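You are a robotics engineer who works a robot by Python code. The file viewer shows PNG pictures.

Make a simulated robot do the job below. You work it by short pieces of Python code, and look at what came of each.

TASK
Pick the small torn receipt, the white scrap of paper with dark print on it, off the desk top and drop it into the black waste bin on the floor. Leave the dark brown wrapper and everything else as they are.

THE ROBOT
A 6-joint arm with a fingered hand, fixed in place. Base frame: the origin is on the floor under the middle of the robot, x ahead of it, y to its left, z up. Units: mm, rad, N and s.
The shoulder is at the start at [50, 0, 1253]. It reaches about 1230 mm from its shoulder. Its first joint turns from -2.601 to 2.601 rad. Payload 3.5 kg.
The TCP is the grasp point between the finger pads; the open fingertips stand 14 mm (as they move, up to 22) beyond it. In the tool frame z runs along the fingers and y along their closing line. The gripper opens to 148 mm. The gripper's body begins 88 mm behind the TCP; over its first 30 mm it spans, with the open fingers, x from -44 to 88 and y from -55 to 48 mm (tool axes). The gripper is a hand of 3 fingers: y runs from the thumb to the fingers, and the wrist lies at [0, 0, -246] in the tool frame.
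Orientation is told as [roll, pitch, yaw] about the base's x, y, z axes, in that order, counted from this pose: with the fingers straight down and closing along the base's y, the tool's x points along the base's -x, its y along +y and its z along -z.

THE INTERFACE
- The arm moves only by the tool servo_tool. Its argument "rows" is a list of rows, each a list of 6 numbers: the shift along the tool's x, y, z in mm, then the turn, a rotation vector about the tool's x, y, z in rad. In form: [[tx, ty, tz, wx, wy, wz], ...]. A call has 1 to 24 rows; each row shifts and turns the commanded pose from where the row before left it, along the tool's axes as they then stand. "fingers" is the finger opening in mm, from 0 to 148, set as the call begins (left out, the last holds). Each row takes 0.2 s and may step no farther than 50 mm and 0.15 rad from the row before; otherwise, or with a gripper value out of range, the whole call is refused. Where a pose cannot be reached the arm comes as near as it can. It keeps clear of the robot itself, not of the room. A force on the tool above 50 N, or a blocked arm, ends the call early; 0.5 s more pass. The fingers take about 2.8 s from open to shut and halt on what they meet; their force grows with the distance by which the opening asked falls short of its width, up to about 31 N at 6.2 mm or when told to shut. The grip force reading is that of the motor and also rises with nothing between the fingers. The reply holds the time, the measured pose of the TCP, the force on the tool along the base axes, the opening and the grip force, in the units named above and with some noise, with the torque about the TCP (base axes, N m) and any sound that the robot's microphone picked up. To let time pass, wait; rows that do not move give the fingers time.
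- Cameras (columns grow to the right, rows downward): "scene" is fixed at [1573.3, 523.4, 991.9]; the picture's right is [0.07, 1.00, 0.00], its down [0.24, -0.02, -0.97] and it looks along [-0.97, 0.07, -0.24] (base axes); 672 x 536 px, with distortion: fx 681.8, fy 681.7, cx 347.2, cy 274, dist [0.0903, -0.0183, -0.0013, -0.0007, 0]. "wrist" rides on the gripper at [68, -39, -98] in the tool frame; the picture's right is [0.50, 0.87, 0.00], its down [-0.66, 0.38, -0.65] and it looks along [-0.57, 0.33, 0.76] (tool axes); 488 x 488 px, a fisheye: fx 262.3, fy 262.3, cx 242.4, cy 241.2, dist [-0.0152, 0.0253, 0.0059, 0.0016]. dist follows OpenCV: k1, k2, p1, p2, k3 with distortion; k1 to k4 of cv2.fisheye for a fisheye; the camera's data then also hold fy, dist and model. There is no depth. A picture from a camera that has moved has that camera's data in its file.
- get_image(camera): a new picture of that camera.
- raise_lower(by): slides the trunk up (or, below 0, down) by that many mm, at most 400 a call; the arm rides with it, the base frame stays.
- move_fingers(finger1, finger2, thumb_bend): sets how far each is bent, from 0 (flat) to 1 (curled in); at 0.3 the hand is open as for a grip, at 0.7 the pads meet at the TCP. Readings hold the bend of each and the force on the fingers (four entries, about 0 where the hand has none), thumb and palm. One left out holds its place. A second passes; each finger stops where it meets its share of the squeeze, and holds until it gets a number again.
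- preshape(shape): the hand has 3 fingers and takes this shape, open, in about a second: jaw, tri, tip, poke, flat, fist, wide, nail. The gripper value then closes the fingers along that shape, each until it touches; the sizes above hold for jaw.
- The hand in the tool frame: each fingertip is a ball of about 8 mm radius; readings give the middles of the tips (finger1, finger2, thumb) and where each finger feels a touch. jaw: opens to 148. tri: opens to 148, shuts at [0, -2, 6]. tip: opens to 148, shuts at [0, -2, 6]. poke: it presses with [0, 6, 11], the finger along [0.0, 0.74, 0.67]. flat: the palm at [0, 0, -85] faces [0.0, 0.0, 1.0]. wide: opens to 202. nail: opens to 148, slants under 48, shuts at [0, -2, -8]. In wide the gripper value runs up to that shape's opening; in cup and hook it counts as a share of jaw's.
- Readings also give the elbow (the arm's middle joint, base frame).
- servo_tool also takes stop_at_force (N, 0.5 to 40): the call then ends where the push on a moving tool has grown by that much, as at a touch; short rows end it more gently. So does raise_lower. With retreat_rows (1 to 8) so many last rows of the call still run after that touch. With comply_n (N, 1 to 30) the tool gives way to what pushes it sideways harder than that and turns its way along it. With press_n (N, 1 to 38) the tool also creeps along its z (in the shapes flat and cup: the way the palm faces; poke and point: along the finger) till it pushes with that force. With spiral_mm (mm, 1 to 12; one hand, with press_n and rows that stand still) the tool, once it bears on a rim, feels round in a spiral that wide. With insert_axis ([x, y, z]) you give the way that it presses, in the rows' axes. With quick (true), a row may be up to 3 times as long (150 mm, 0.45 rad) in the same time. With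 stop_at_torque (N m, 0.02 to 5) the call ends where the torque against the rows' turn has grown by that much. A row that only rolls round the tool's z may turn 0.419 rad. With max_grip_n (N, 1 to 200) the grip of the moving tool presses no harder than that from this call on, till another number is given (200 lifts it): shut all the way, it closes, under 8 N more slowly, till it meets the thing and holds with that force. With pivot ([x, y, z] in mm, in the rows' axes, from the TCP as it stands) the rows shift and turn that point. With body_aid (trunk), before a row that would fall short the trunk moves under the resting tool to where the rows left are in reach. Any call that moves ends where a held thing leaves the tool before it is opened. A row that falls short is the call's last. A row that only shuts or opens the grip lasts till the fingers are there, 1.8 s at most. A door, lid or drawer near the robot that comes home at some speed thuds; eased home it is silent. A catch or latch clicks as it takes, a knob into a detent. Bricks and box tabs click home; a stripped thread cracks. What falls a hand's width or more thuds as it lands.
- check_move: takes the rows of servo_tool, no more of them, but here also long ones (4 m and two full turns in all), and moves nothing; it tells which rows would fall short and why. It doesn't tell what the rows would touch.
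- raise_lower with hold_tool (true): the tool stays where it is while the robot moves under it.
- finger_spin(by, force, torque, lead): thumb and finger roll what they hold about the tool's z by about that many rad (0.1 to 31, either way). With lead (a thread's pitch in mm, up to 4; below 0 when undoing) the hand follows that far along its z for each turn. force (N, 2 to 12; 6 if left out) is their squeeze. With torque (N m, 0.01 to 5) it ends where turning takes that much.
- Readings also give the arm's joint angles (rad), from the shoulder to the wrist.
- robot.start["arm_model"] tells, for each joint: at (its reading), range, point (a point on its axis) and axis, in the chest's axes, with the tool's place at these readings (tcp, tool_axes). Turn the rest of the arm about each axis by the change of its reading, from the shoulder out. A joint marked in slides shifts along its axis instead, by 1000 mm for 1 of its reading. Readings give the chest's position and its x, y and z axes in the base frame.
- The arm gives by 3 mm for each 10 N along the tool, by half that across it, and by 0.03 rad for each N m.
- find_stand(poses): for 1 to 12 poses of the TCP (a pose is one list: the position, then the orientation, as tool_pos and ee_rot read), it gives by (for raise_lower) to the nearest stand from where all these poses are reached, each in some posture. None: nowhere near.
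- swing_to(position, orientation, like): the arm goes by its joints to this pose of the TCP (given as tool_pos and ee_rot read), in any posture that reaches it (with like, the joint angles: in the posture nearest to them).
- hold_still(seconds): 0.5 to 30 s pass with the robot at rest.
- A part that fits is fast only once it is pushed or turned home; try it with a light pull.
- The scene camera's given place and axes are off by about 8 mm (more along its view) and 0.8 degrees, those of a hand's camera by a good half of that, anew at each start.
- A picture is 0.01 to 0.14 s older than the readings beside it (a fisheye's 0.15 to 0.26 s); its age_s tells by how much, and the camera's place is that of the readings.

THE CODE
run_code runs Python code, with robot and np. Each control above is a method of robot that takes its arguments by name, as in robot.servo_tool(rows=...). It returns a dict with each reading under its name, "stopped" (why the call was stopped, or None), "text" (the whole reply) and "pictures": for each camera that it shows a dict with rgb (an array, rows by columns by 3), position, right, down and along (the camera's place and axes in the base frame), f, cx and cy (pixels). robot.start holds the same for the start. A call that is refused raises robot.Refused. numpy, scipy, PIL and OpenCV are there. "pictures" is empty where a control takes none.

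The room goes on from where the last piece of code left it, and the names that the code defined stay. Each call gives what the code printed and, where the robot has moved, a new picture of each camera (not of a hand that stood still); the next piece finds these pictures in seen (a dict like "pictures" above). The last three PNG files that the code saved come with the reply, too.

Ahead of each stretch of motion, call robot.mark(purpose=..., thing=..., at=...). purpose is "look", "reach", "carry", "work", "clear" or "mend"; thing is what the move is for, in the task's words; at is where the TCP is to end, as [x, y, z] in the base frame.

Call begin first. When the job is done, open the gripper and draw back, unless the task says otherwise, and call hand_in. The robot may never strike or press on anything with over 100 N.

Request:
begin()

```text
The code runs in /workdir/runs/start0.
time: 0.0
tool_pos: [172.7, 682.7, 1007.7]
ee_rot: [-0.001, 0.001, 0.001]
wrist_force: [-0.6, -1.2, 0.5]
wrist_torque: [0.01, 0.0, 0.03]
grip_width: 148.0
grip_force: 0.1
shape: jaw
bend: [0.3, 0.3, 0.3]
finger forces: [0.0, 0.1, 0.0, 0.0, 0.0, 0.1]
fingertips: [[70.6, 40.5, 5.9], [-71.0, 40.5, 6.3], [0.6, -81.6, 5.9]]
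joint angles: [-1.393, 0.0, 0.117, 0.136, 0.0, -1.571, -0.178]
elbow: [155.4, 584.4, 1251.6]
trunk travel left (down, up): [-768.0, 202.0]
chest position: [0.4, -0.2, 1252.5]
chest axes: [[1.0, 0.0, 0.0], [0.0, 1.0, -0.0002], [0.0, 0.0002, 1.0]]
at 0 s; pictures: scene, wrist
```

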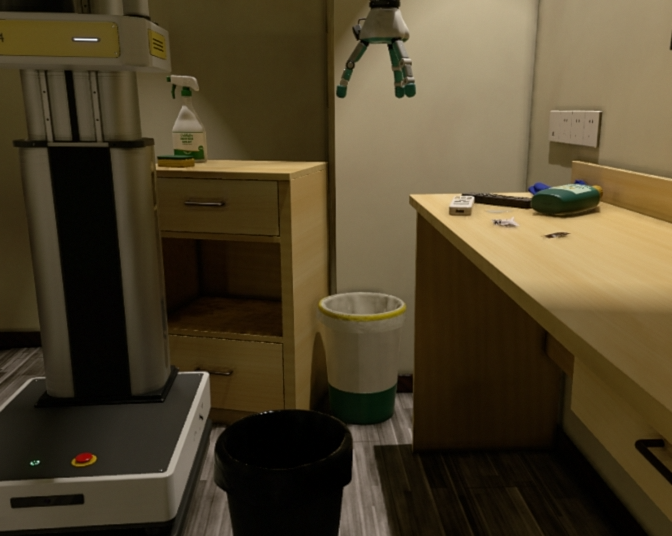

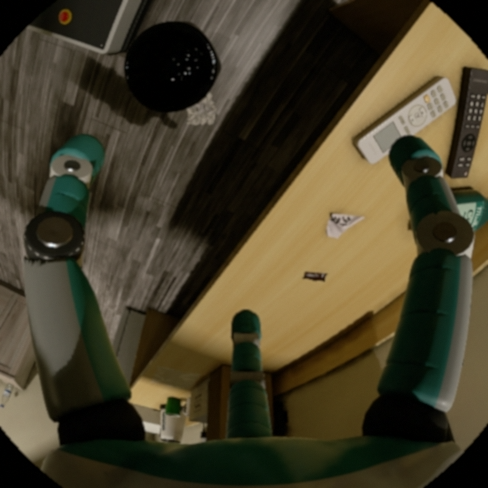

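```python
import cv2, json
from PIL import Image
S=robot.start
print(S.keys())
for k,v in S['pictures'].items():
    print(k,{a:b for a,b in v.items() if a!='rgb'})
print(S['arm_model'])
print(S['text'])
sc=S['pictures']['scene']; wr=S['pictures']['wrist']
def zoom(img,x0,y0,x1,y1,s,name):
    Image.fromarray(cv2.resize(np.ascontiguousarray(img[y0:y1,x0:x1]),None,fx=s,fy=s,interpolation=cv2.INTER_CUBIC)).save(name)
zoom(sc['rgb'],440,170,620,270,6,'a.png')
zoom(wr['rgb'],290,180,400,300,8,'b.png')
zoom(wr['rgb'],0,0,488,488,2,'c.png')
```

```text
dict_keys(['stopped', 'text', 'time', 'tool_pos', 'ee_rot', 'wrist_force', 'wrist_torque', 'grip_width', 'grip_force', 'shape', 'bend', 'finger forces', 'fingertips', 'joint angles', 'elbow', 'trunk travel left (down, up)', 'chest position', 'chest axes', 'pictures', 'arm_model'])
scene {'position': array([1573.3,  523.4,  991.9]), 'right': array([0.0692, 0.9976, 0.    ]), 'down': array([ 0.2441, -0.0169, -0.9696]), 'along': array([-0.9673,  0.0671, -0.2446]), 'f': 681.8, 'cx': 347.2, 'cy': 274.0, 'fy': 681.7, 'dist': array([ 0.0903, -0.0183, -0.0013, -0.0007,  0.    ]), 'model': 'radial', 'age_s': 0.024}
wrist {'position': array([ 105.4,  643.9, 1104.5]), 'right': array([-5.004e-01,  8.658e-01,  3.000e-04]), 'down': array([0.6552, 0.3786, 0.6538]), 'along': array([ 0.5659,  0.3274, -0.7566]), 'f': 262.3, 'cx': 242.4, 'cy': 241.2, 'fy': 262.3, 'dist': array([-0.0152,  0.0253,  0.0059,  0.0016]), 'model': 'fisheye', 'age_s': 0.218}
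{'at': [-1.39242, 0.0, 0.11729, 0.13526, 0.0, -1.5708, -0.17837], 'range': [[-2.56563, 2.56563], [0.0, 0.0], [0.0, 0.27925], [0.0, 0.27925], [-2.86234, 2.86234], [-2.00713, 2.00713], [-3.00197, 3.00197]], 'point': [[50.0, -0.2, -109.9], [50.0, -0.2, 0.1], [127.6, 430.1, 0.1], [155.2, 583.0, 0.2], [155.2, 583.0, 0.2], [172.9, 681.4, 0.2], [172.9, 681.4, -64.8]], 'axis': [[0.0, 0.0002, -1.0], [0.0, 0.0, 0.0], [0.1774, 0.9841, 0.0002], [0.1774, 0.9841, 0.0002], [0.1774, 0.9841, 0.0002], [0.9841, -0.1774, 0.0], [0.0001, 0.0002, -1.0]], 'slides': [False, False, True, True, False, False, False], 'tcp': [172.9, 681.4, -245.5], 'tool_axes': [[-1.0, 0.0, -0.0001], [0.0, 1.0, 0.0002], [0.0001, 0.0002, -1.0]]}
time: 0.0
tool_pos: [172.7, 682.7, 1007.7]
ee_rot: [-0.001, 0.001, 0.001]
wrist_force: [-0.6, -1.2, 0.5]
wrist_torque: [0.01, 0.0, 0.03]
grip_width: 148.0
grip_force: 0.1
shape: jaw
bend: [0.3, 0.3, 0.3]
finger forces: [0.0, 0.1, 0.0, 0.0, 0.0, 0.1]
fingertips: [[70.6, 40.5, 5.9], [-71.0, 40.5, 6.3], [0.6, -81.6, 5.9]]
joint angles: [-1.393, 0.0, 0.117, 0.136, 0.0, -1.571, -0.178]
elbow: [155.4, 584.4, 1251.6]
trunk travel left (down, up): [-768.0, 202.0]
chest position: [0.4, -0.2, 1252.5]
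chest axes: [[1.0, 0.0, 0.0], [0.0, 1.0, -0.0002], [0.0, 0.0002, 1.0]]
at 0 s; pictures: a.png, b.png, c.png
```

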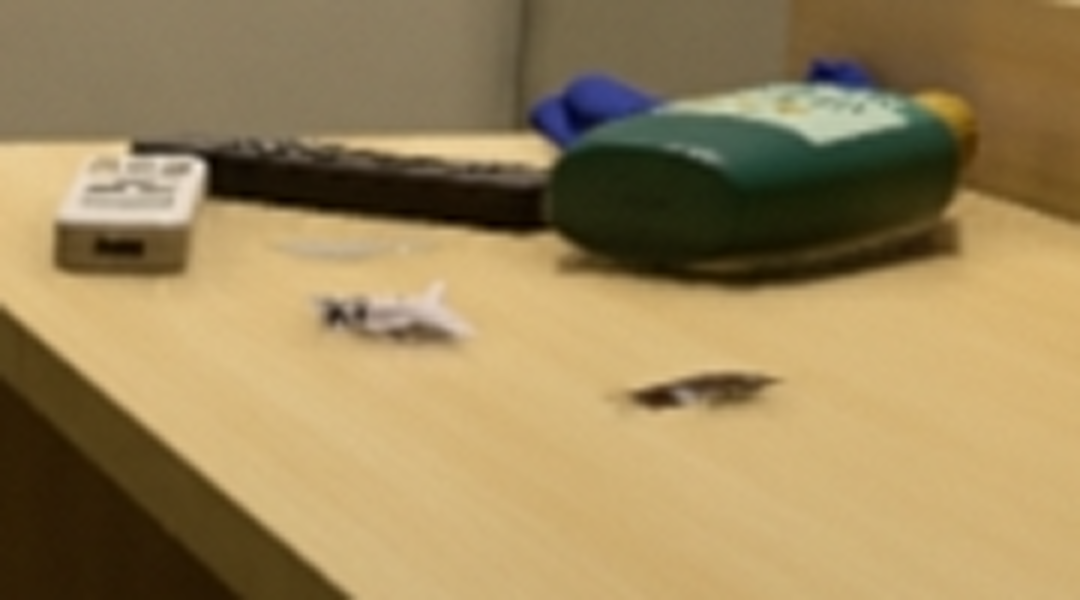

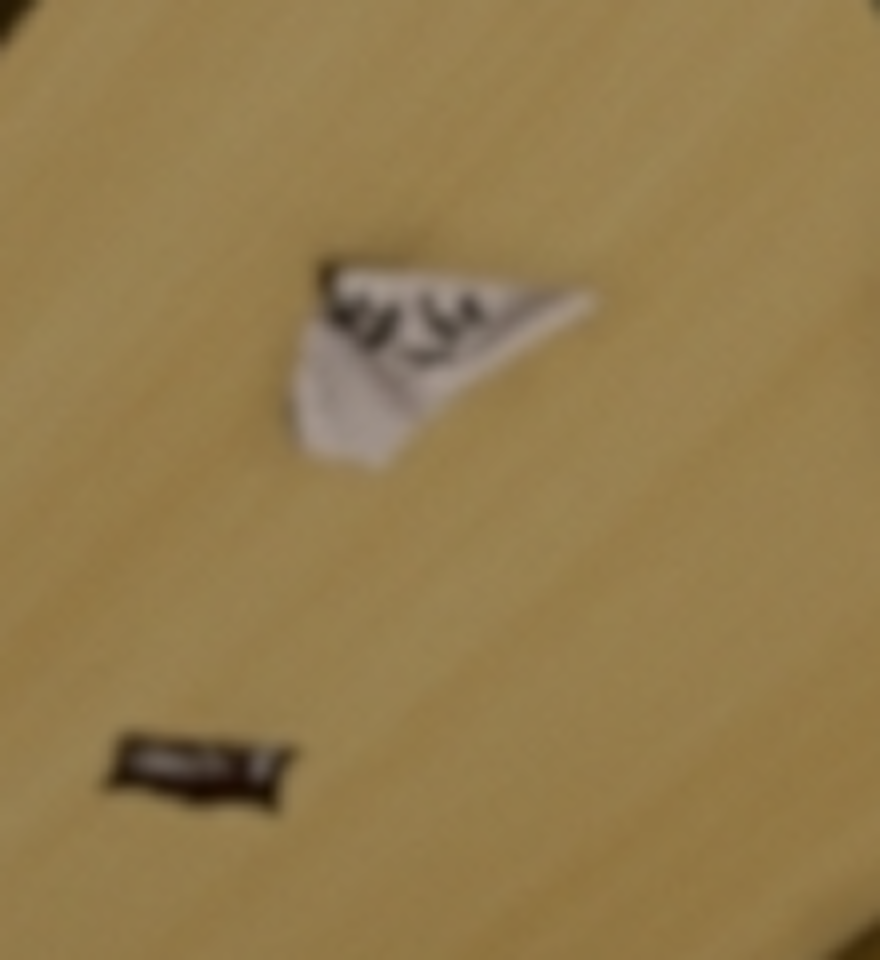

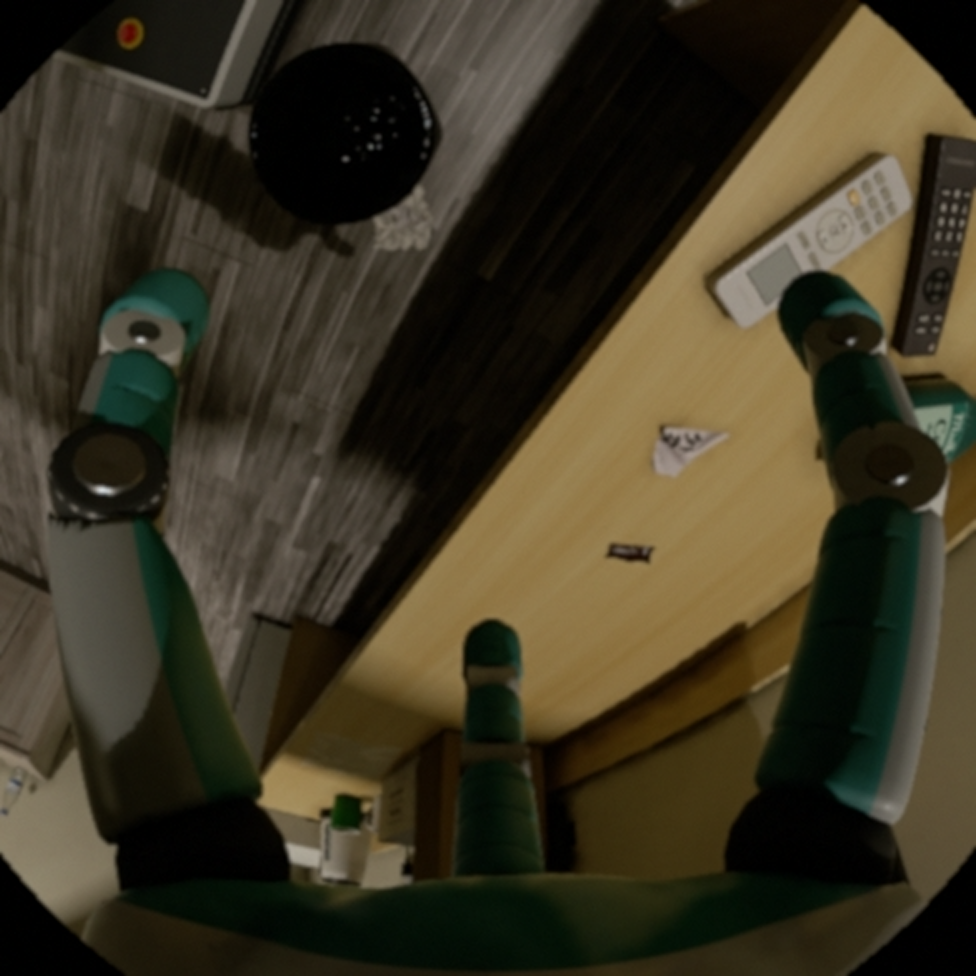

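```python
from scipy.spatial.transform import Rotation as Rot
def ray(c,u,v):
    K=np.array([[c['f'],0,c['cx']],[0,c['fy'],c['cy']],[0,0,1.]])
    p=np.array([[[u,v]]],float)
    if c['model']=='fisheye': n=cv2.fisheye.undistortPoints(p,K,np.array(c['dist'],float))[0,0]
    else: n=cv2.undistortPoints(p,K,np.array(c['dist'],float))[0,0]
    d=n[0]*np.array(c['right'])+n[1]*np.array(c['down'])+np.array(c['along'])
    return np.array(c['position'],float),d/np.linalg.norm(d)
def proj(c,P):
    K=np.array([[c['f'],0,c['cx']],[0,c['fy'],c['cy']],[0,0,1.]])
    P=np.atleast_2d(np.array(P,float))-c['position']
    Q=np.stack([P@c['right'],P@c['down'],P@c['along']],1)
    if c['model']=='fisheye': return cv2.fisheye.projectPoints(Q[None],np.zeros(3),np.zeros(3),K,np.array(c['dist'],float))[0][0]
    return cv2.projectPoints(Q,np.zeros(3),np.zeros(3),K,np.array(c['dist'],float))[0][:,0]
def tri(*rs):
    A=np.zeros((3,3));b=np.zeros(3)
    for o,d in rs:
        M=np.eye(3)-np.outer(d,d);A+=M;b+=M@o
    P=np.linalg.solve(A,b)
    return P,[round(float(np.linalg.norm(np.cross(P-o,d))),1) for o,d in rs]
def onz(c,u,v,z):
    o,d=ray(c,u,v);return o+d*(z-o[2])/d[2]
np.set_printoptions(precision=1,suppress=True)
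print('receipt',tri(ray(sc,505,222.5),ray(wr,341,223)))
print('wrapper',tri(ray(sc,556.5,235),ray(wr,314.5,276)))
print('remote corner L',tri(ray(sc,449.7,208),ray(wr,356,142)))
print('remote corner R',tri(ray(sc,471,208),ray(wr,372,163)))
print('desk corner',tri(ray(sc,410,195.5),ray(wr,431,2)))
zoom(sc['rgb'],190,380,380,536,5,'a.png')
g=np.clip((wr['rgb']/255.)**0.5*255,0,255).astype(np.uint8)
zoom(g,100,0,250,140,6,'b.png')
g=np.clip((sc['rgb']/255.)**0.5*255,0,255).astype(np.uint8)
zoom(g,0,0,672,536,2,'c.png')
```

```text
receipt (array([246. , 928.5, 754.4]), [3.8, 3.8])
wrapper (array([380.3, 981.5, 752.3]), [5.5, 5.5])
remote corner L (array([119.5, 842.6, 765.5]), [5.1, 5.1])
remote corner R (array([128.9, 887.1, 765.9]), [5.1, 5.1])
desk corner (array([-106.9,  796.7,  765.7]), [0.2, 0.2])
at 0 s; pictures: a.png, b.png, c.png
```

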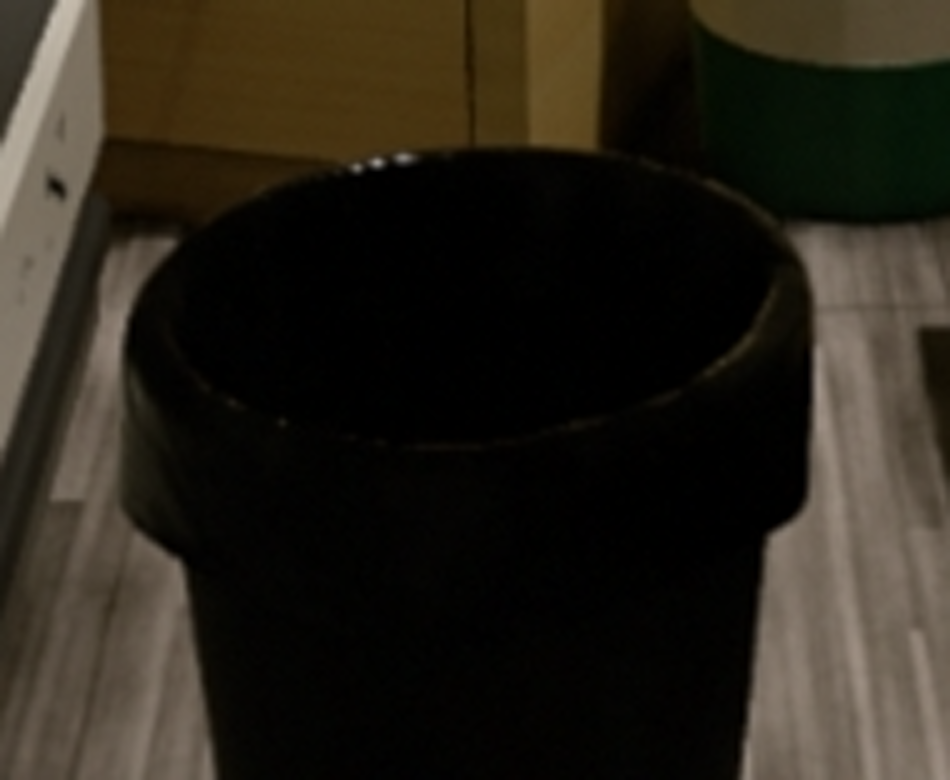

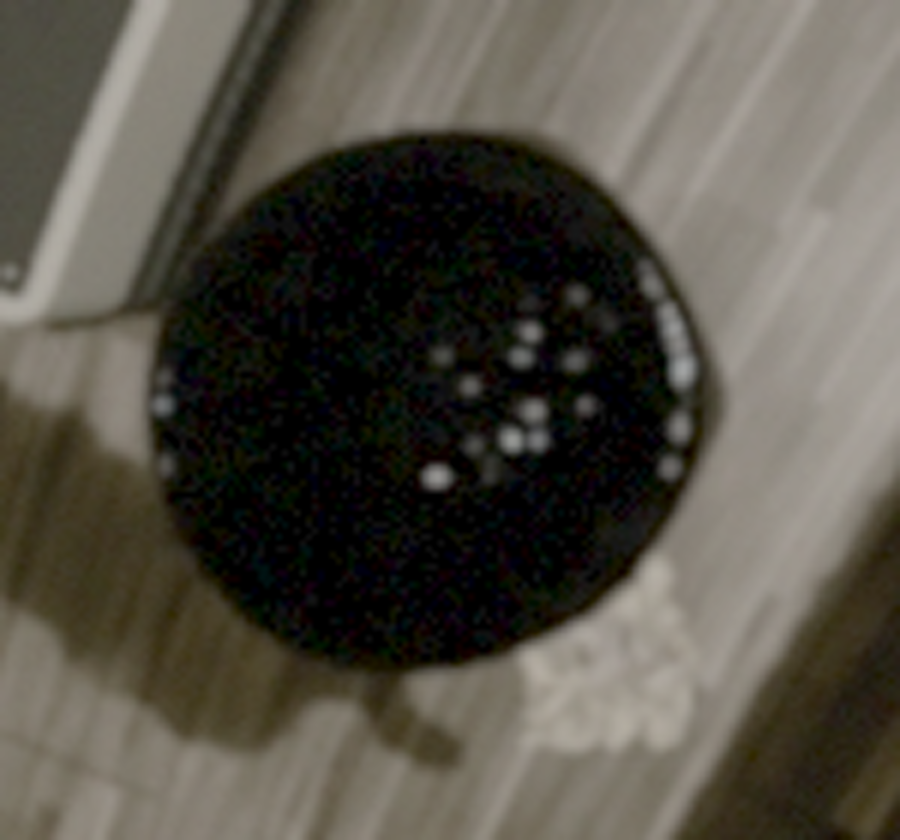

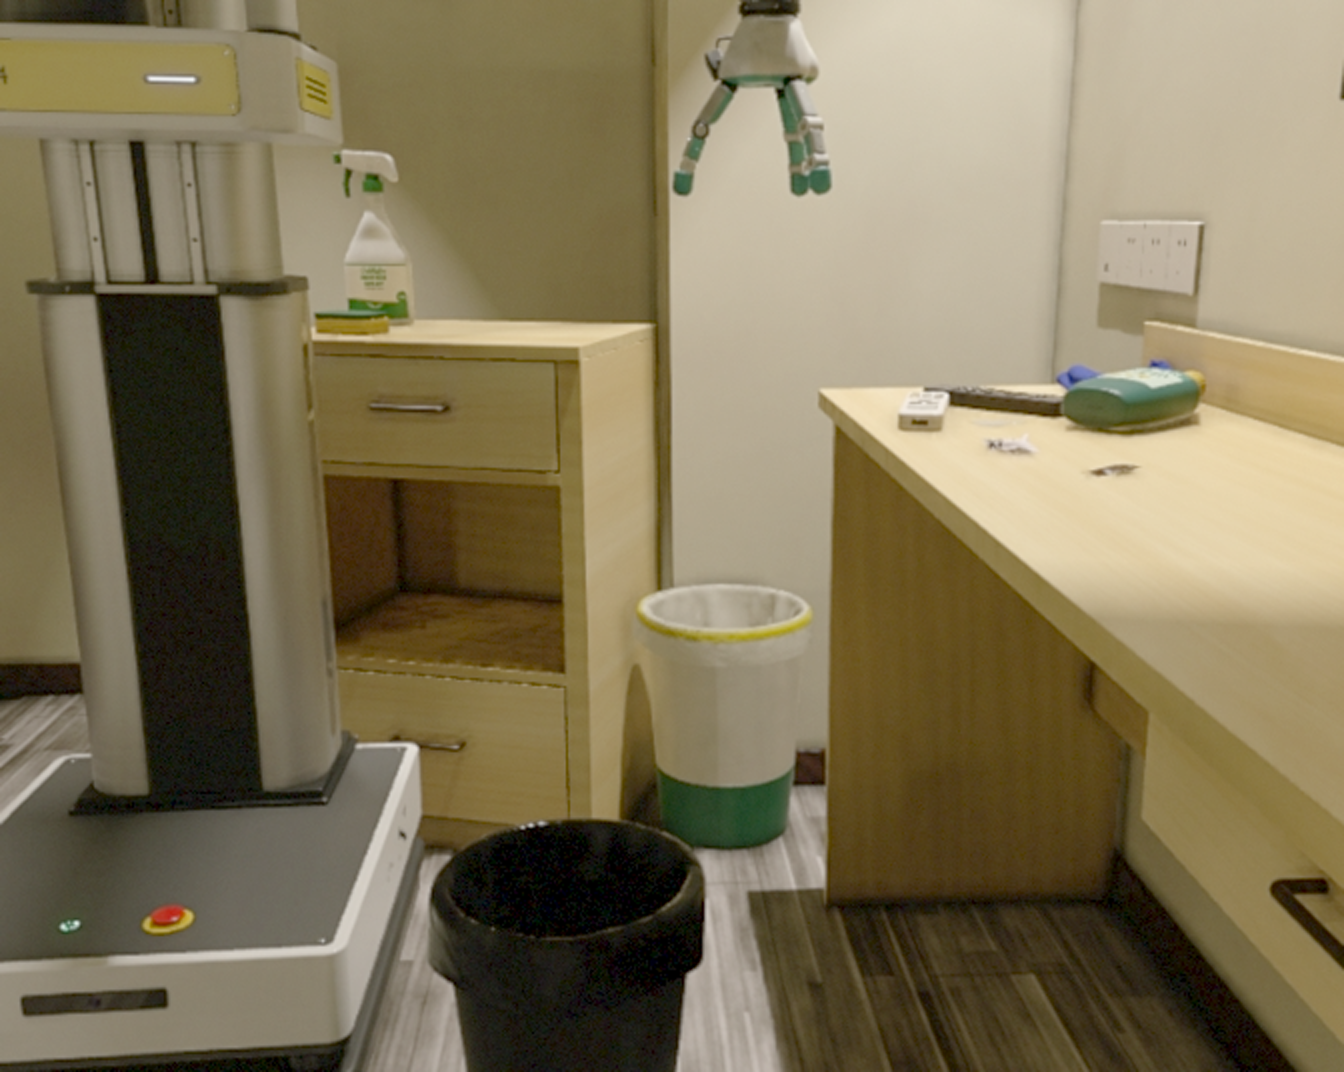

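```python
from scipy.optimize import least_squares
sp=[(190+x/5,380+y/5) for x,y in [(130,330),(200,225),(350,165),(500,148),(650,162),(760,215),(808,290)]]
sp_in=[(190+x/5,380+y/5) for x,y in [(230,403),(283,425),(450,448),(580,427),(680,393),(760,320)]]
wp=[(100+x/6,y/6) for x,y in [(152,400),(190,260),(300,165),(440,130),(570,165),(660,270),(705,390),(660,540),(530,635),(390,668),(260,630),(180,530)]]
def res(p):
    x,y,z,r=p
    o=[np.hypot(*(onz(sc,u,v,z)[:2]-[x,y]))-r for u,v in sp]
    o+=[np.hypot(*(onz(sc,u,v,z)[:2]-[x,y]))-(r-10) for u,v in sp_in]
    o+=[np.hypot(*(onz(wr,u,v,z)[:2]-[x,y]))-r for u,v in wp]
    return o
f=least_squares(res,[350,480,350,130]);print(f.x,np.array(res(f.x)))
pts=[(330,266),(595,297),(380,465),(300,440),(292,380),(430,410)]
for x,y in pts: print(onz(wr,290+(x+.5)/8-.5,180+(y+.5)/8-.5,755))
# fingertips check of the cameras
def Rtool(rpy): return Rot.from_euler('xyz',rpy).as_matrix()@np.diag([-1.,1,-1])
R=Rtool(S['ee_rot']);tp=np.array(S['tool_pos'])+np.array(S['fingertips'])@R.T
print(tp,proj(sc,tp),proj(wr,tp))
print(robot.check_move(rows=[[-73,245,0,0,0,0]])['text'])
print(robot.check_move(rows=[[-73,245,30,0,0,0],[0,0,30,0,0,0],[0,0,100,0,0,0]])['text'])
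print(robot.find_stand(poses=[[246,928,765,0,0,0]])['text'])
zoom(sc['rgb'],320,50,430,110,8,'a.png')
```

```text
[237.3 477.1 297.1 139.6] [-1.9 -5.5 -6.3 -4.   2.8  4.1  8.4 -4.4 -3.6 -0.1 -1.8  0.8  1.3  3.8
  7.2  3.5  2.9  1.8 -5.1 -0.3 -1.5 -8.1 -1.7  4.8  2.9]
[238.1 892.1 755. ]
[210.8 951.5 755. ]
[273.2 940.3 755. ]
[277.5 918.3 755. ]
[265.6 905.2 755. ]
[255.  939.5 755. ]
[[ 102.1  723.1 1001.8]
 [ 243.7  723.3 1001.3]
 [ 172.2  601.1 1001.9]] [[393.8  95.8]
 [404.   95.6]
 [337.3  95.6]] [[395.4 155.5]
 [241.7 315.5]
 [ 88.6 154.9]]
every row is in reach
fingertips at the last pose, as now bent (base frame): [[175.0, 968.0, 1001.0], [317.0, 968.0, 1001.0], [246.0, 845.0, 1001.0]]
would fall short: row 1, 2, 3 (row 1: the arm can't take that pose from this posture; short by 236.0 mm and 0.0 rad; no clear posture reaches the last pose from here; with body_aid the robot looks for a place from which the rows are in reach)
fingertips at the last pose, as now bent (base frame): [[175.0, 968.0, 841.0], [317.0, 968.0, 841.0], [246.0, 845.0, 841.0]]
by: None
at 0 s; pictures: scene, wrist, a.png
```

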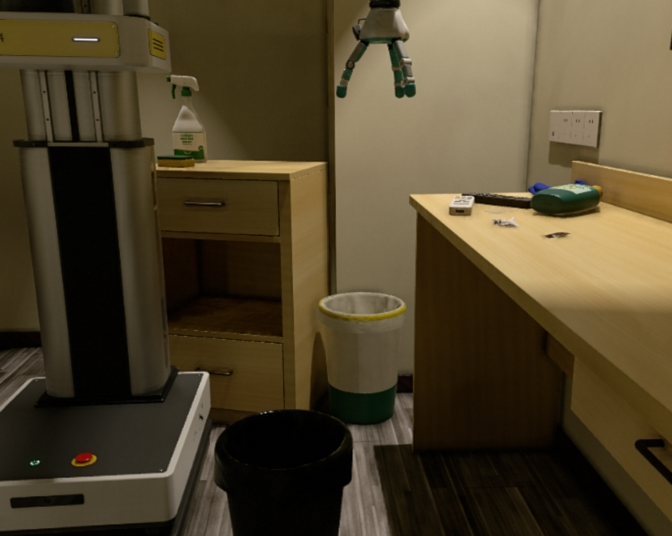

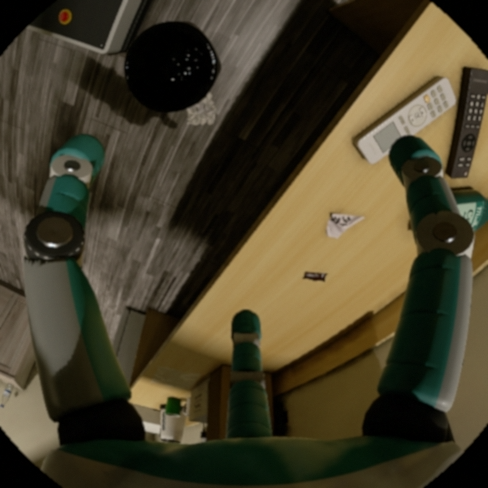

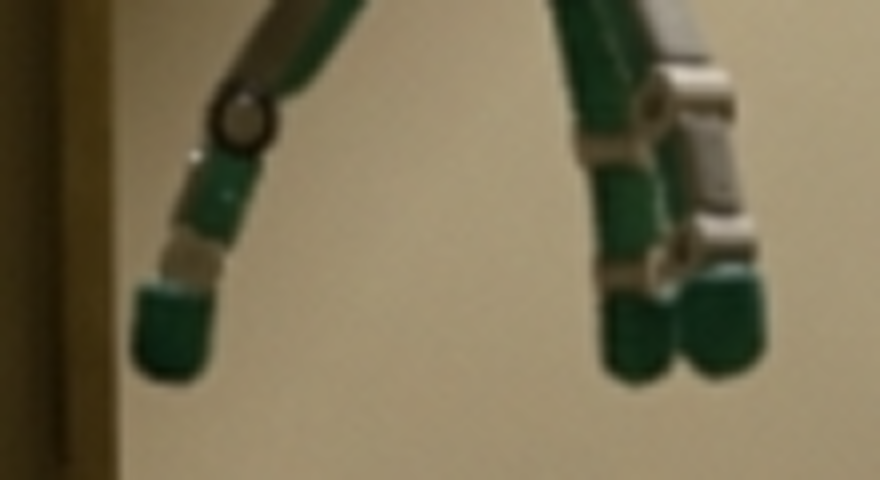

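```python
for rows in ([[0,0,5,0,0,0]],[[0,0,20,0,0,0]],[[0,0,40,0,0,0]],[[0,0,100,0,0,0]],[[0,0,-40,0,0,0]],[[-73,245,0,0,0,0],[0,0,10,0,0,0],[0,0,10,0,0,0],[0,0,10,0,0,0],[0,0,10,0,0,0]],[[-73,245,0,0,0,0.8]],[[-73,245,0,0,0,-0.8]],[[-64,-205,0,0,0,0]]):
    print(rows,robot.check_move(rows=rows)['text'],'\n')
for z in (755,760,765,770,780,800,850,900,1007):
    print(z,robot.find_stand(poses=[[246,928,z,0,0,0]])['text'])
for z in (300,350,400,450):
    print(z,robot.find_stand(poses=[[237,477,z,0,0,0]])['text'])
```

```text
[[0, 0, 5, 0, 0, 0]] would fall short: row 1 (row 1: the arm can't take that pose from this posture; short by 5.0 mm and 0.0 rad; no clear posture reaches the last pose from here; with body_aid the robot looks for a place from which the rows are in reach)
fingertips at the last pose, as now bent (base frame): [[102.0, 723.0, 996.0], [244.0, 723.0, 996.0], [173.0, 600.0, 996.0]] 

[[0, 0, 20, 0, 0, 0]] would fall short: row 1 (row 1: the arm can't take that pose from this posture; short by 20.0 mm and 0.0 rad; no clear posture reaches the last pose from here; with body_aid the robot looks for a place from which the rows are in reach)
fingertips at the last pose, as now bent (base frame): [[102.0, 723.0, 981.0], [244.0, 723.0, 981.0], [173.0, 600.0, 981.0]] 

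[[0, 0, 40, 0, 0, 0]] would fall short: row 1 (row 1: the arm can't take that pose from this posture; short by 39.0 mm and 0.0 rad; no clear posture reaches the last pose from here; with body_aid the robot looks for a place from which the rows are in reach)
fingertips at the last pose, as now bent (base frame): [[102.0, 723.0, 961.0], [244.0, 723.0, 961.0], [173.0, 600.0, 961.0]] 

[[0, 0, 100, 0, 0, 0]] would fall short: row 1 (row 1: the arm can't take that pose from this posture; short by 99.0 mm and 0.0 rad; the last pose is in reach with the trunk moved by -100.0 mm; with body_aid the robot looks for a place from which the rows are in reach)
fingertips at the last pose, as now bent (base frame): [[102.0, 723.0, 901.0], [244.0, 723.0, 901.0], [173.0, 600.0, 901.0]] 

[[0, 0, -40, 0, 0, 0]] would fall short: row 1 (row 1: the arm can't take that pose from this posture; short by 41.0 mm and 0.0 rad; no clear posture reaches the last pose from here; with body_aid the robot looks for a place from which the rows are in reach)
fingertips at the last pose, as now bent (base frame): [[102.0, 723.0, 1041.0], [244.0, 723.0, 1041.0], [173.0, 600.0, 1041.0]] 

[[-73, 245, 0, 0, 0, 0], [0, 0, 10, 0, 0, 0], [0, 0, 10, 0, 0, 0], [0, 0, 10, 0, 0, 0], [0, 0, 10, 0, 0, 0]] would fall short: row 2, 3, 4, 5 (row 2: the arm is stretched; short by 11.0 mm and 0.0 rad; no clear posture reaches the last pose from here; with body_aid the robot looks for a place from which the rows are in reach)
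fingertips at the last pose, as now bent (base frame): [[175.0, 968.0, 961.0], [317.0, 968.0, 961.0], [246.0, 845.0, 961.0]] 

[[-73, 245, 0, 0, 0, 0.8]] every row is in reach
fingertips at the last pose, as now bent (base frame): [[226.0, 1006.0, 1001.0], [325.0, 904.0, 1001.0], [187.0, 869.0, 1001.0]] 

[[-73, 245, 0, 0, 0, -0.8]] every row is in reach
fingertips at the last pose, as now bent (base frame): [[167.0, 904.0, 1001.0], [266.0, 1006.0, 1001.0], [305.0, 869.0, 1001.0]] 

[[-64, -205, 0, 0, 0, 0]] every row is in reach
fingertips at the last pose, as now bent (base frame): [[166.0, 518.0, 1001.0], [308.0, 518.0, 1001.0], [237.0, 395.0, 1001.0]] 

755 by: None
760 by: None
765 by: None
770 by: None
780 by: None
800 by: None
850 by: None
900 by: None
1007 by: None
300 by: None
350 by: None
400 by: None
450 by: None
at 0 s; pictures: scene, wrist
```

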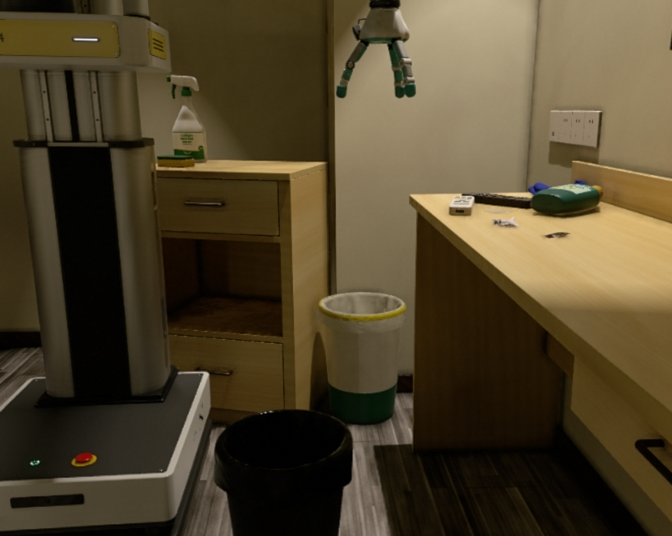

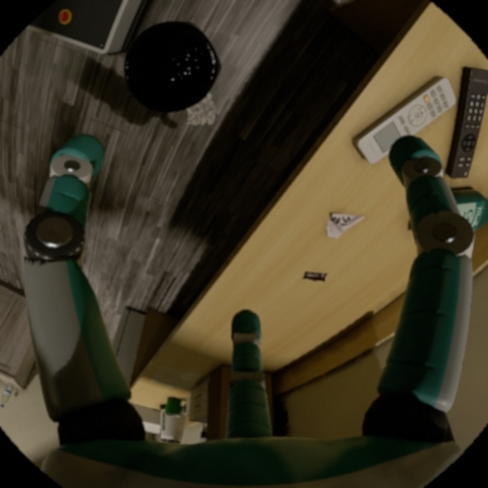

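```python
state=dict(S)
def rows_to(st,pos,yaw,n,ease=True):
    R0=Rtool(st['ee_rot']);p0=np.array(st['tool_pos'],float)
    R1=Rtool([0,0,yaw]);rv=Rot.from_matrix(R0.T@R1).as_rotvec()
    t=np.linspace(0,1,n+1); s=(0.5*t+0.5*(3*t**2-2*t**3)) if ease else t
    rows=[];Rp=R0;pp=p0
    for k in s[1:]:
        Rk=R0@Rot.from_rotvec(rv*k).as_matrix();pk=p0+(np.array(pos,float)-p0)*k
        rows.append([float(a) for a in list(Rp.T@(pk-pp))+list(Rot.from_matrix(Rp.T@Rk).as_rotvec())]);Rp=Rk;pp=pk
    return rows
rows=rows_to(state,[247,924,state['tool_pos'][2]],0.8,9)
print(robot.check_move(rows=rows)['text'])
robot.mark(purpose='reach',thing='small torn receipt',at=[247,924,1007])
state=robot.servo_tool(rows=rows,fingers=90);print(state['text'])
```

```text
every row is in reach
fingertips at the last pose, as now bent (base frame): [[168.0, 901.0, 1001.0], [267.0, 1002.0, 1002.0], [306.0, 866.0, 1002.0]]
time: 2.2
tool_pos: [248.2, 923.0, 1006.9]
ee_rot: [-0.001, 0.005, 0.798]
wrist_force: [0.0, -0.2, -0.2]
wrist_torque: [0.01, 0.02, -0.01]
grip_width: 89.9
grip_force: 0.1
shape: jaw
bend: [0.46, 0.46, 0.46]
finger forces: [0.0, 0.0, 0.0, 0.1, 0.0, 0.0]
fingertips: [[46.1, 27.4, 6.2], [-46.1, 27.0, 4.9], [0.3, -52.8, 6.0]]
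joint angles: [-1.36, 0.0, 0.244, 0.26, 0.002, -1.574, -1.011]
elbow: [226.8, 826.1, 1255.0]
joints allow a turn about the tool's z of: [4.014, -1.92]
trunk travel left (down, up): [-768.0, 202.0]
chest position: [0.4, -0.1, 1252.5]
chest axes: [[1.0, 0.0, 0.0], [0.0, 1.0, -0.0003], [0.0, 0.0003, 1.0]]
at 2 s; pictures: scene, wrist
```

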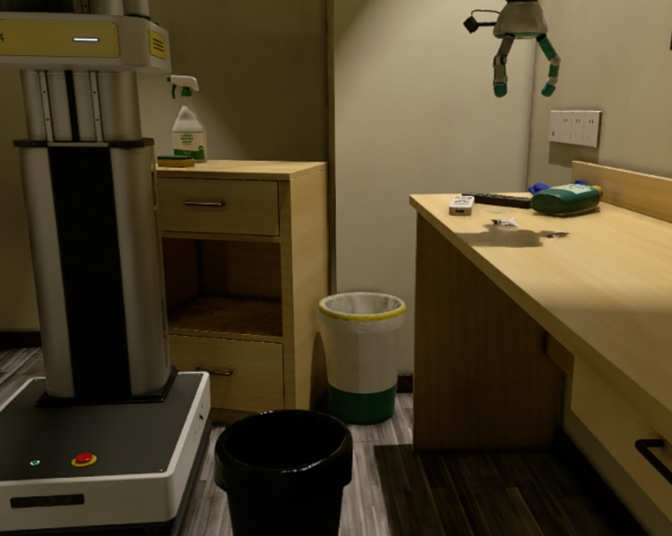

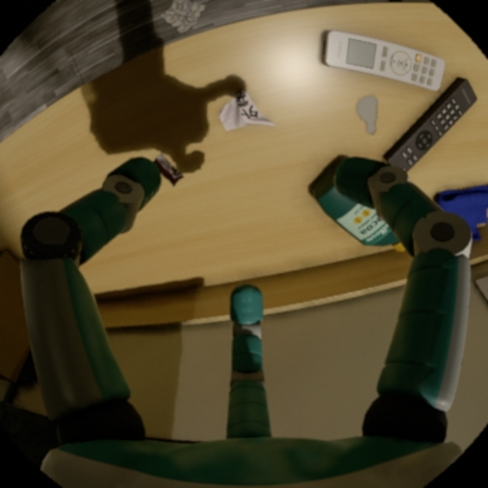

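```python
w1=seen['wrist'];s1=seen['scene']
print({a:b for a,b in w1.items() if a!='rgb'})
zoom(w1['rgb'],205,75,290,145,12,'a.png')
zoom(wr['rgb'],310,195,380,250,12,'b.png')
ims=[robot.get_image(camera='scene')['pictures']['scene']['rgb'].astype(float) for i in range(6)]
sm=np.mean(ims,0).astype(np.uint8)
zoom(sm,480,205,530,240,20,'c.png')
```

```text
{'position': array([ 228.7,  846.9, 1105.7]), 'right': array([-1. ,  0.2,  0. ]), 'down': array([0.2, 0.7, 0.7]), 'along': array([ 0.2,  0.6, -0.8]), 'f': 262.3, 'cx': 242.4, 'cy': 241.2, 'fy': 262.3, 'dist': array([-0.,  0.,  0.,  0.]), 'model': 'fisheye', 'age_s': 0.202}
at 2 s; pictures: a.png, b.png, c.png
```

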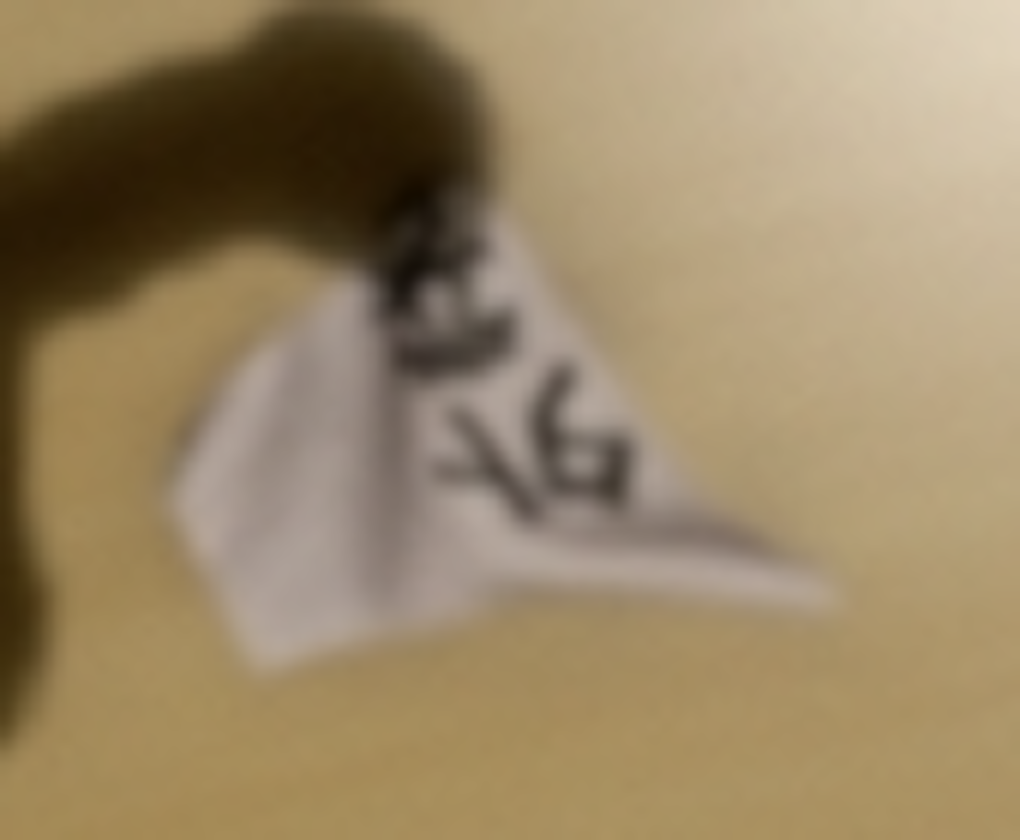

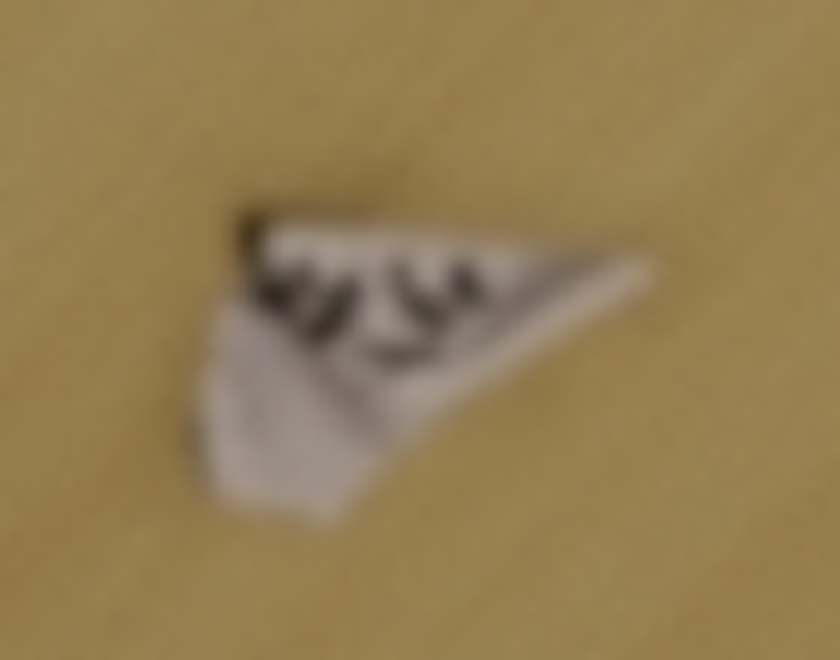

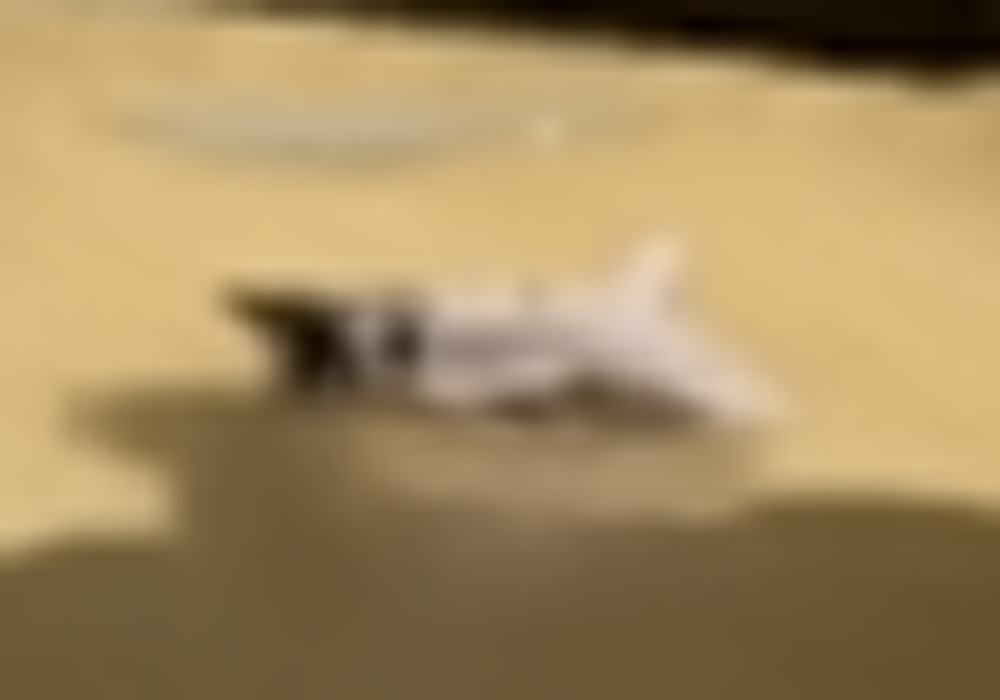

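```python
def Z(x,y,x0,y0,s): return x0+(x+.5)/s-.5,y0+(y+.5)/s-.5
a=lambda x,y:Z(x,y,205,75,12); b=lambda x,y:Z(x,y,310,195,12); c=lambda x,y:Z(x,y,480,205,20)
pairs={'A':((430,175),(245,212),(215,290)),'B':((845,600),(660,265),(670,228)),'C':((262,675),(330,525),(790,412)),'D':((165,495),(205,492),(565,372)),'print':((620,490),(468,283),None),'pr2':((530,515),(405,357),None)}
for k,(p,q,r) in pairs.items():
    t=tri(ray(w1,*a(*p)),ray(wr,*b(*q)))
    print(k,t)
    if r:
        u,v=c(*r);print('   with scene',tri(ray(w1,*a(*p)),ray(wr,*b(*q)),ray(sc,u-5,v+2)), proj(sc,t[0])-[u,v])
print('wrapper',tri(ray(w1,168,169),ray(wr,314.5,276)),tri(ray(w1,168,169),ray(wr,314.5,276),ray(sc,556.5-5,237)))
```

```text
A (array([240.2, 890.9, 752.5]), [1.5, 1.5])
   with scene (array([239.7, 890.7, 757.5]), [2.0, 2.9, 3.1]) [[-6.3  5.3]]
B (array([208.4, 946.8, 761.1]), [0.3, 0.3])
   with scene (array([208.7, 948. , 759.5]), [0.9, 0.3, 0.6]) [[-5.9  1.2]]
C (array([274.4, 941.6, 754.7]), [0.0, 0.0])
   with scene (array([274.7, 941.9, 753. ]), [0.2, 0.9, 1.0]) [[-4.7  0.8]]
D (array([278.5, 917.4, 757.2]), [0.0, 0.0])
   with scene (array([278.5, 917.4, 757.4]), [0.0, 0.1, 0.0]) [[-5.  2.]]
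print (array([230.2, 930.9, 751.5]), [0.1, 0.1])
pr2 (array([242.1, 929.2, 756.2]), [2.0, 2.0])
wrapper (array([375.6, 973.8, 752.9]), [0.6, 0.6]) (array([377.2, 976. , 751.1]), [1.6, 0.8, 2.0])
at 2 s; pictures: none, as the robot has not moved
```

```python
robot.mark(purpose='reach',thing='small torn receipt',at=[248,923,805])
state=robot.raise_lower(by=-202);print(state['text'])
```

```text
time: 5.0
tool_pos: [246.1, 922.4, 805.8]
ee_rot: [-0.001, 0.005, 0.798]
wrist_force: [0.5, 0.3, -0.6]
wrist_torque: [0.0, 0.0, -0.04]
grip_width: 89.9
grip_force: 0.0
shape: jaw
bend: [0.46, 0.46, 0.46]
finger forces: [0.0, 0.1, 0.0, 0.0, 0.1, 0.0]
fingertips: [[46.1, 27.4, 6.2], [-46.1, 27.0, 4.9], [0.3, -52.8, 6.0]]
joint angles: [-1.36, 0.0, 0.243, 0.26, 0.002, -1.573, -1.007]
elbow: [227.2, 826.5, 1052.4]
trunk travel left (down, up): [-566.0, 404.0]
chest position: [-0.4, 0.5, 1051.6]
chest axes: [[1.0, 0.0, 0.0], [0.0, 1.0, -0.0002], [0.0, 0.0002, 1.0]]
at 5 s; pictures: scene, wrist
```

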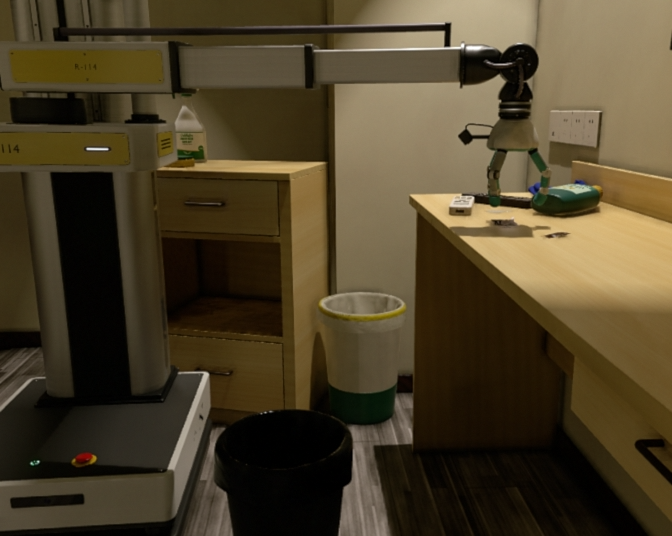

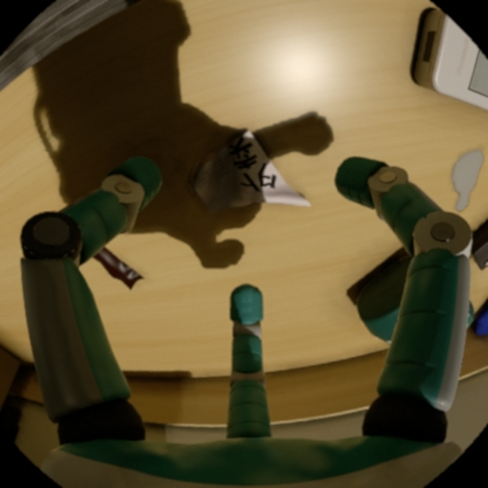

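```python
w2=seen['wrist']
g=np.clip((w2['rgb']/255.)**0.6*255,0,255).astype(np.uint8)
big=cv2.resize(np.ascontiguousarray(g[100:280,140:360]),None,fx=5,fy=5,interpolation=cv2.INTER_CUBIC)
P=np.array([[240,891,757],[208.5,947.5,759.5],[274.5,941.7,753],[278.5,917.4,757.3]])
for u,v in proj(w2,P): cv2.circle(big,(int((u-140+.5)*5),int((v-100+.5)*5)),4,(255,0,0),-1)
R=Rtool(state['ee_rot']);tp=np.array(state['tool_pos'])+np.array(state['fingertips'])@R.T
tp[:,2]=752
print(tp)
for u,v in proj(w2,np.vstack([tp,tp.mean(0)])): cv2.circle(big,(int((u-140+.5)*5),int((v-100+.5)*5)),6,(0,0,255),-1)
Image.fromarray(big).save('a.png')
```

```text
[[194.3 908.5 752. ]
 [258.9 974.2 752. ]
 [283.7 885.3 752. ]]
at 5 s; pictures: a.png
```

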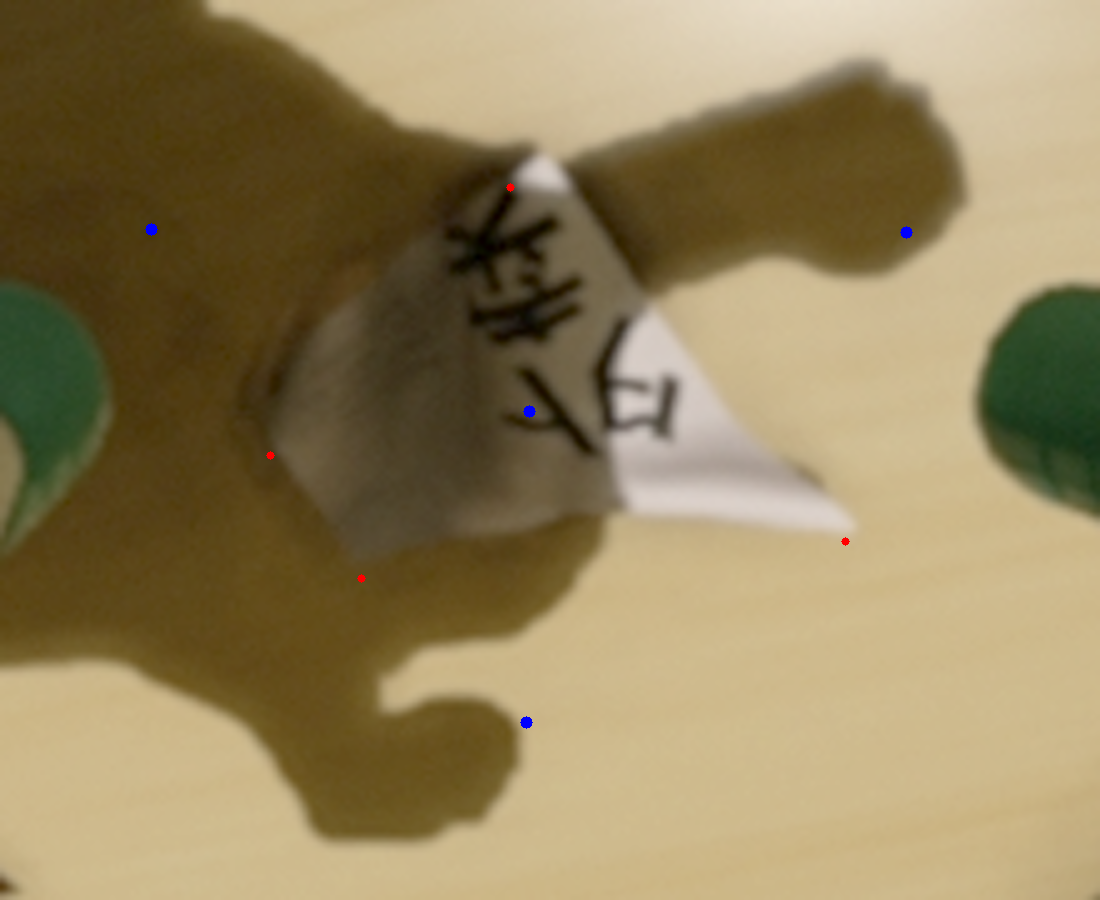

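```python
robot.mark(purpose='reach',thing='small torn receipt',at=[246,922,764])
state=robot.raise_lower(by=-47,stop_at_force=2.5);print(state['text'])
```

```text
time: 8.2
tool_pos: [248.4, 921.9, 764.1]
ee_rot: [0.0, 0.003, 0.798]
wrist_force: [0.6, -0.6, 2.6]
wrist_torque: [0.14, -0.02, -0.01]
grip_width: 89.9
grip_force: 0.0
shape: jaw
bend: [0.45, 0.46, 0.46]
finger forces: [0.0, 2.5, 0.0, 0.1, 0.0, 0.0]
fingertips: [[46.1, 27.4, 6.2], [-46.1, 27.0, 4.9], [0.3, -52.8, 6.0]]
touch: [-, [-48.0, 27.3, 15.5], -]
joint angles: [-1.36, 0.0, 0.243, 0.26, 0.003, -1.571, -1.007]
elbow: [226.2, 824.8, 1010.4]
trunk travel left (down, up): [-526.0, 444.0]
chest position: [0.6, 0.6, 1011.0]
chest axes: [[1.0, 0.0, 0.0001], [0.0, 1.0, 0.0], [-0.0001, 0.0, 1.0]]
stopped: the force on the tool changed by as much as was asked; the commanded pose is now the measured one
at 8 s; pictures: scene, wrist
```

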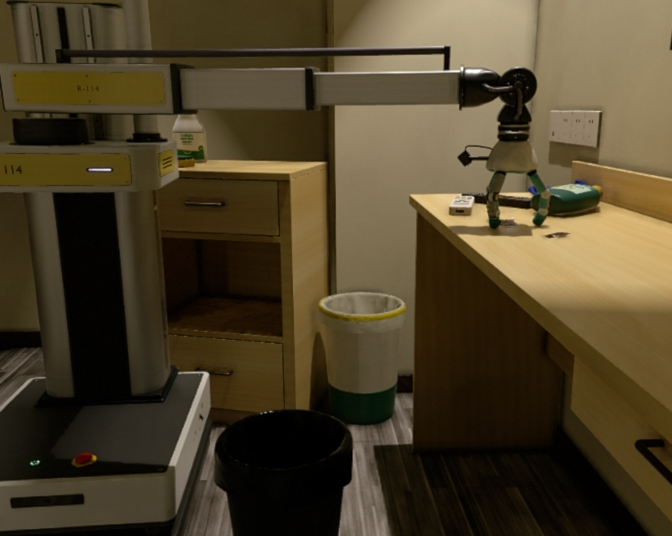

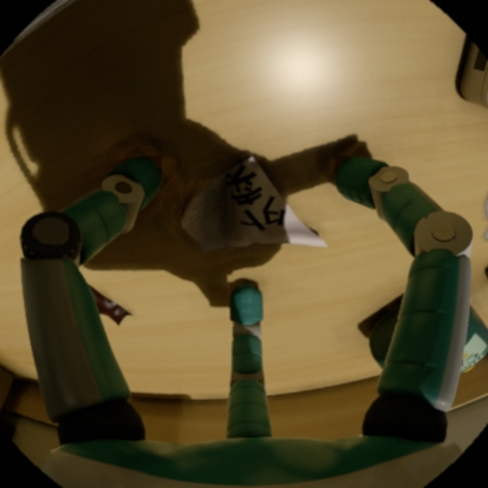

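```python
robot.mark(purpose='reach',thing='small torn receipt',at=[248,922,764])
state=robot.servo_tool(rows=[[0,0,0,0,0,0]]*3,fingers=0,max_grip_n=8);print(state['text'])
```

```text
time: 10.1
tool_pos: [248.2, 921.8, 766.0]
ee_rot: [-0.003, 0.003, 0.798]
wrist_force: [0.3, 0.1, 5.2]
mean force: [0.18, 0.5, 3.36]
wrist_torque: [-0.01, -0.09, 0.0]
grip_width: 47.9
grip_force: 0.0
shape: jaw
bend: [0.56, 0.53, 0.6]
finger forces: [0.0, 1.2, 0.0, 0.0, 4.0, 0.0]
fingertips: [[29.1, 17.1, 6.5], [-34.2, 20.0, 5.8], [0.1, -27.9, 6.1]]
touch: [-, [-34.0, 19.8, 15.4], [-0.2, -30.7, 14.0]]
joint angles: [-1.36, 0.0, 0.244, 0.26, -0.002, -1.573, -1.007]
elbow: [226.7, 823.3, 1010.6]
joints allow a turn about the tool's z of: [4.014, -1.92]
trunk travel left (down, up): [-526.0, 444.0]
chest position: [0.6, 0.3, 1011.0]
chest axes: [[1.0, -0.0002, 0.0001], [0.0002, 1.0, 0.0003], [-0.0001, -0.0003, 1.0]]
at 10 s; pictures: scene, wrist
```

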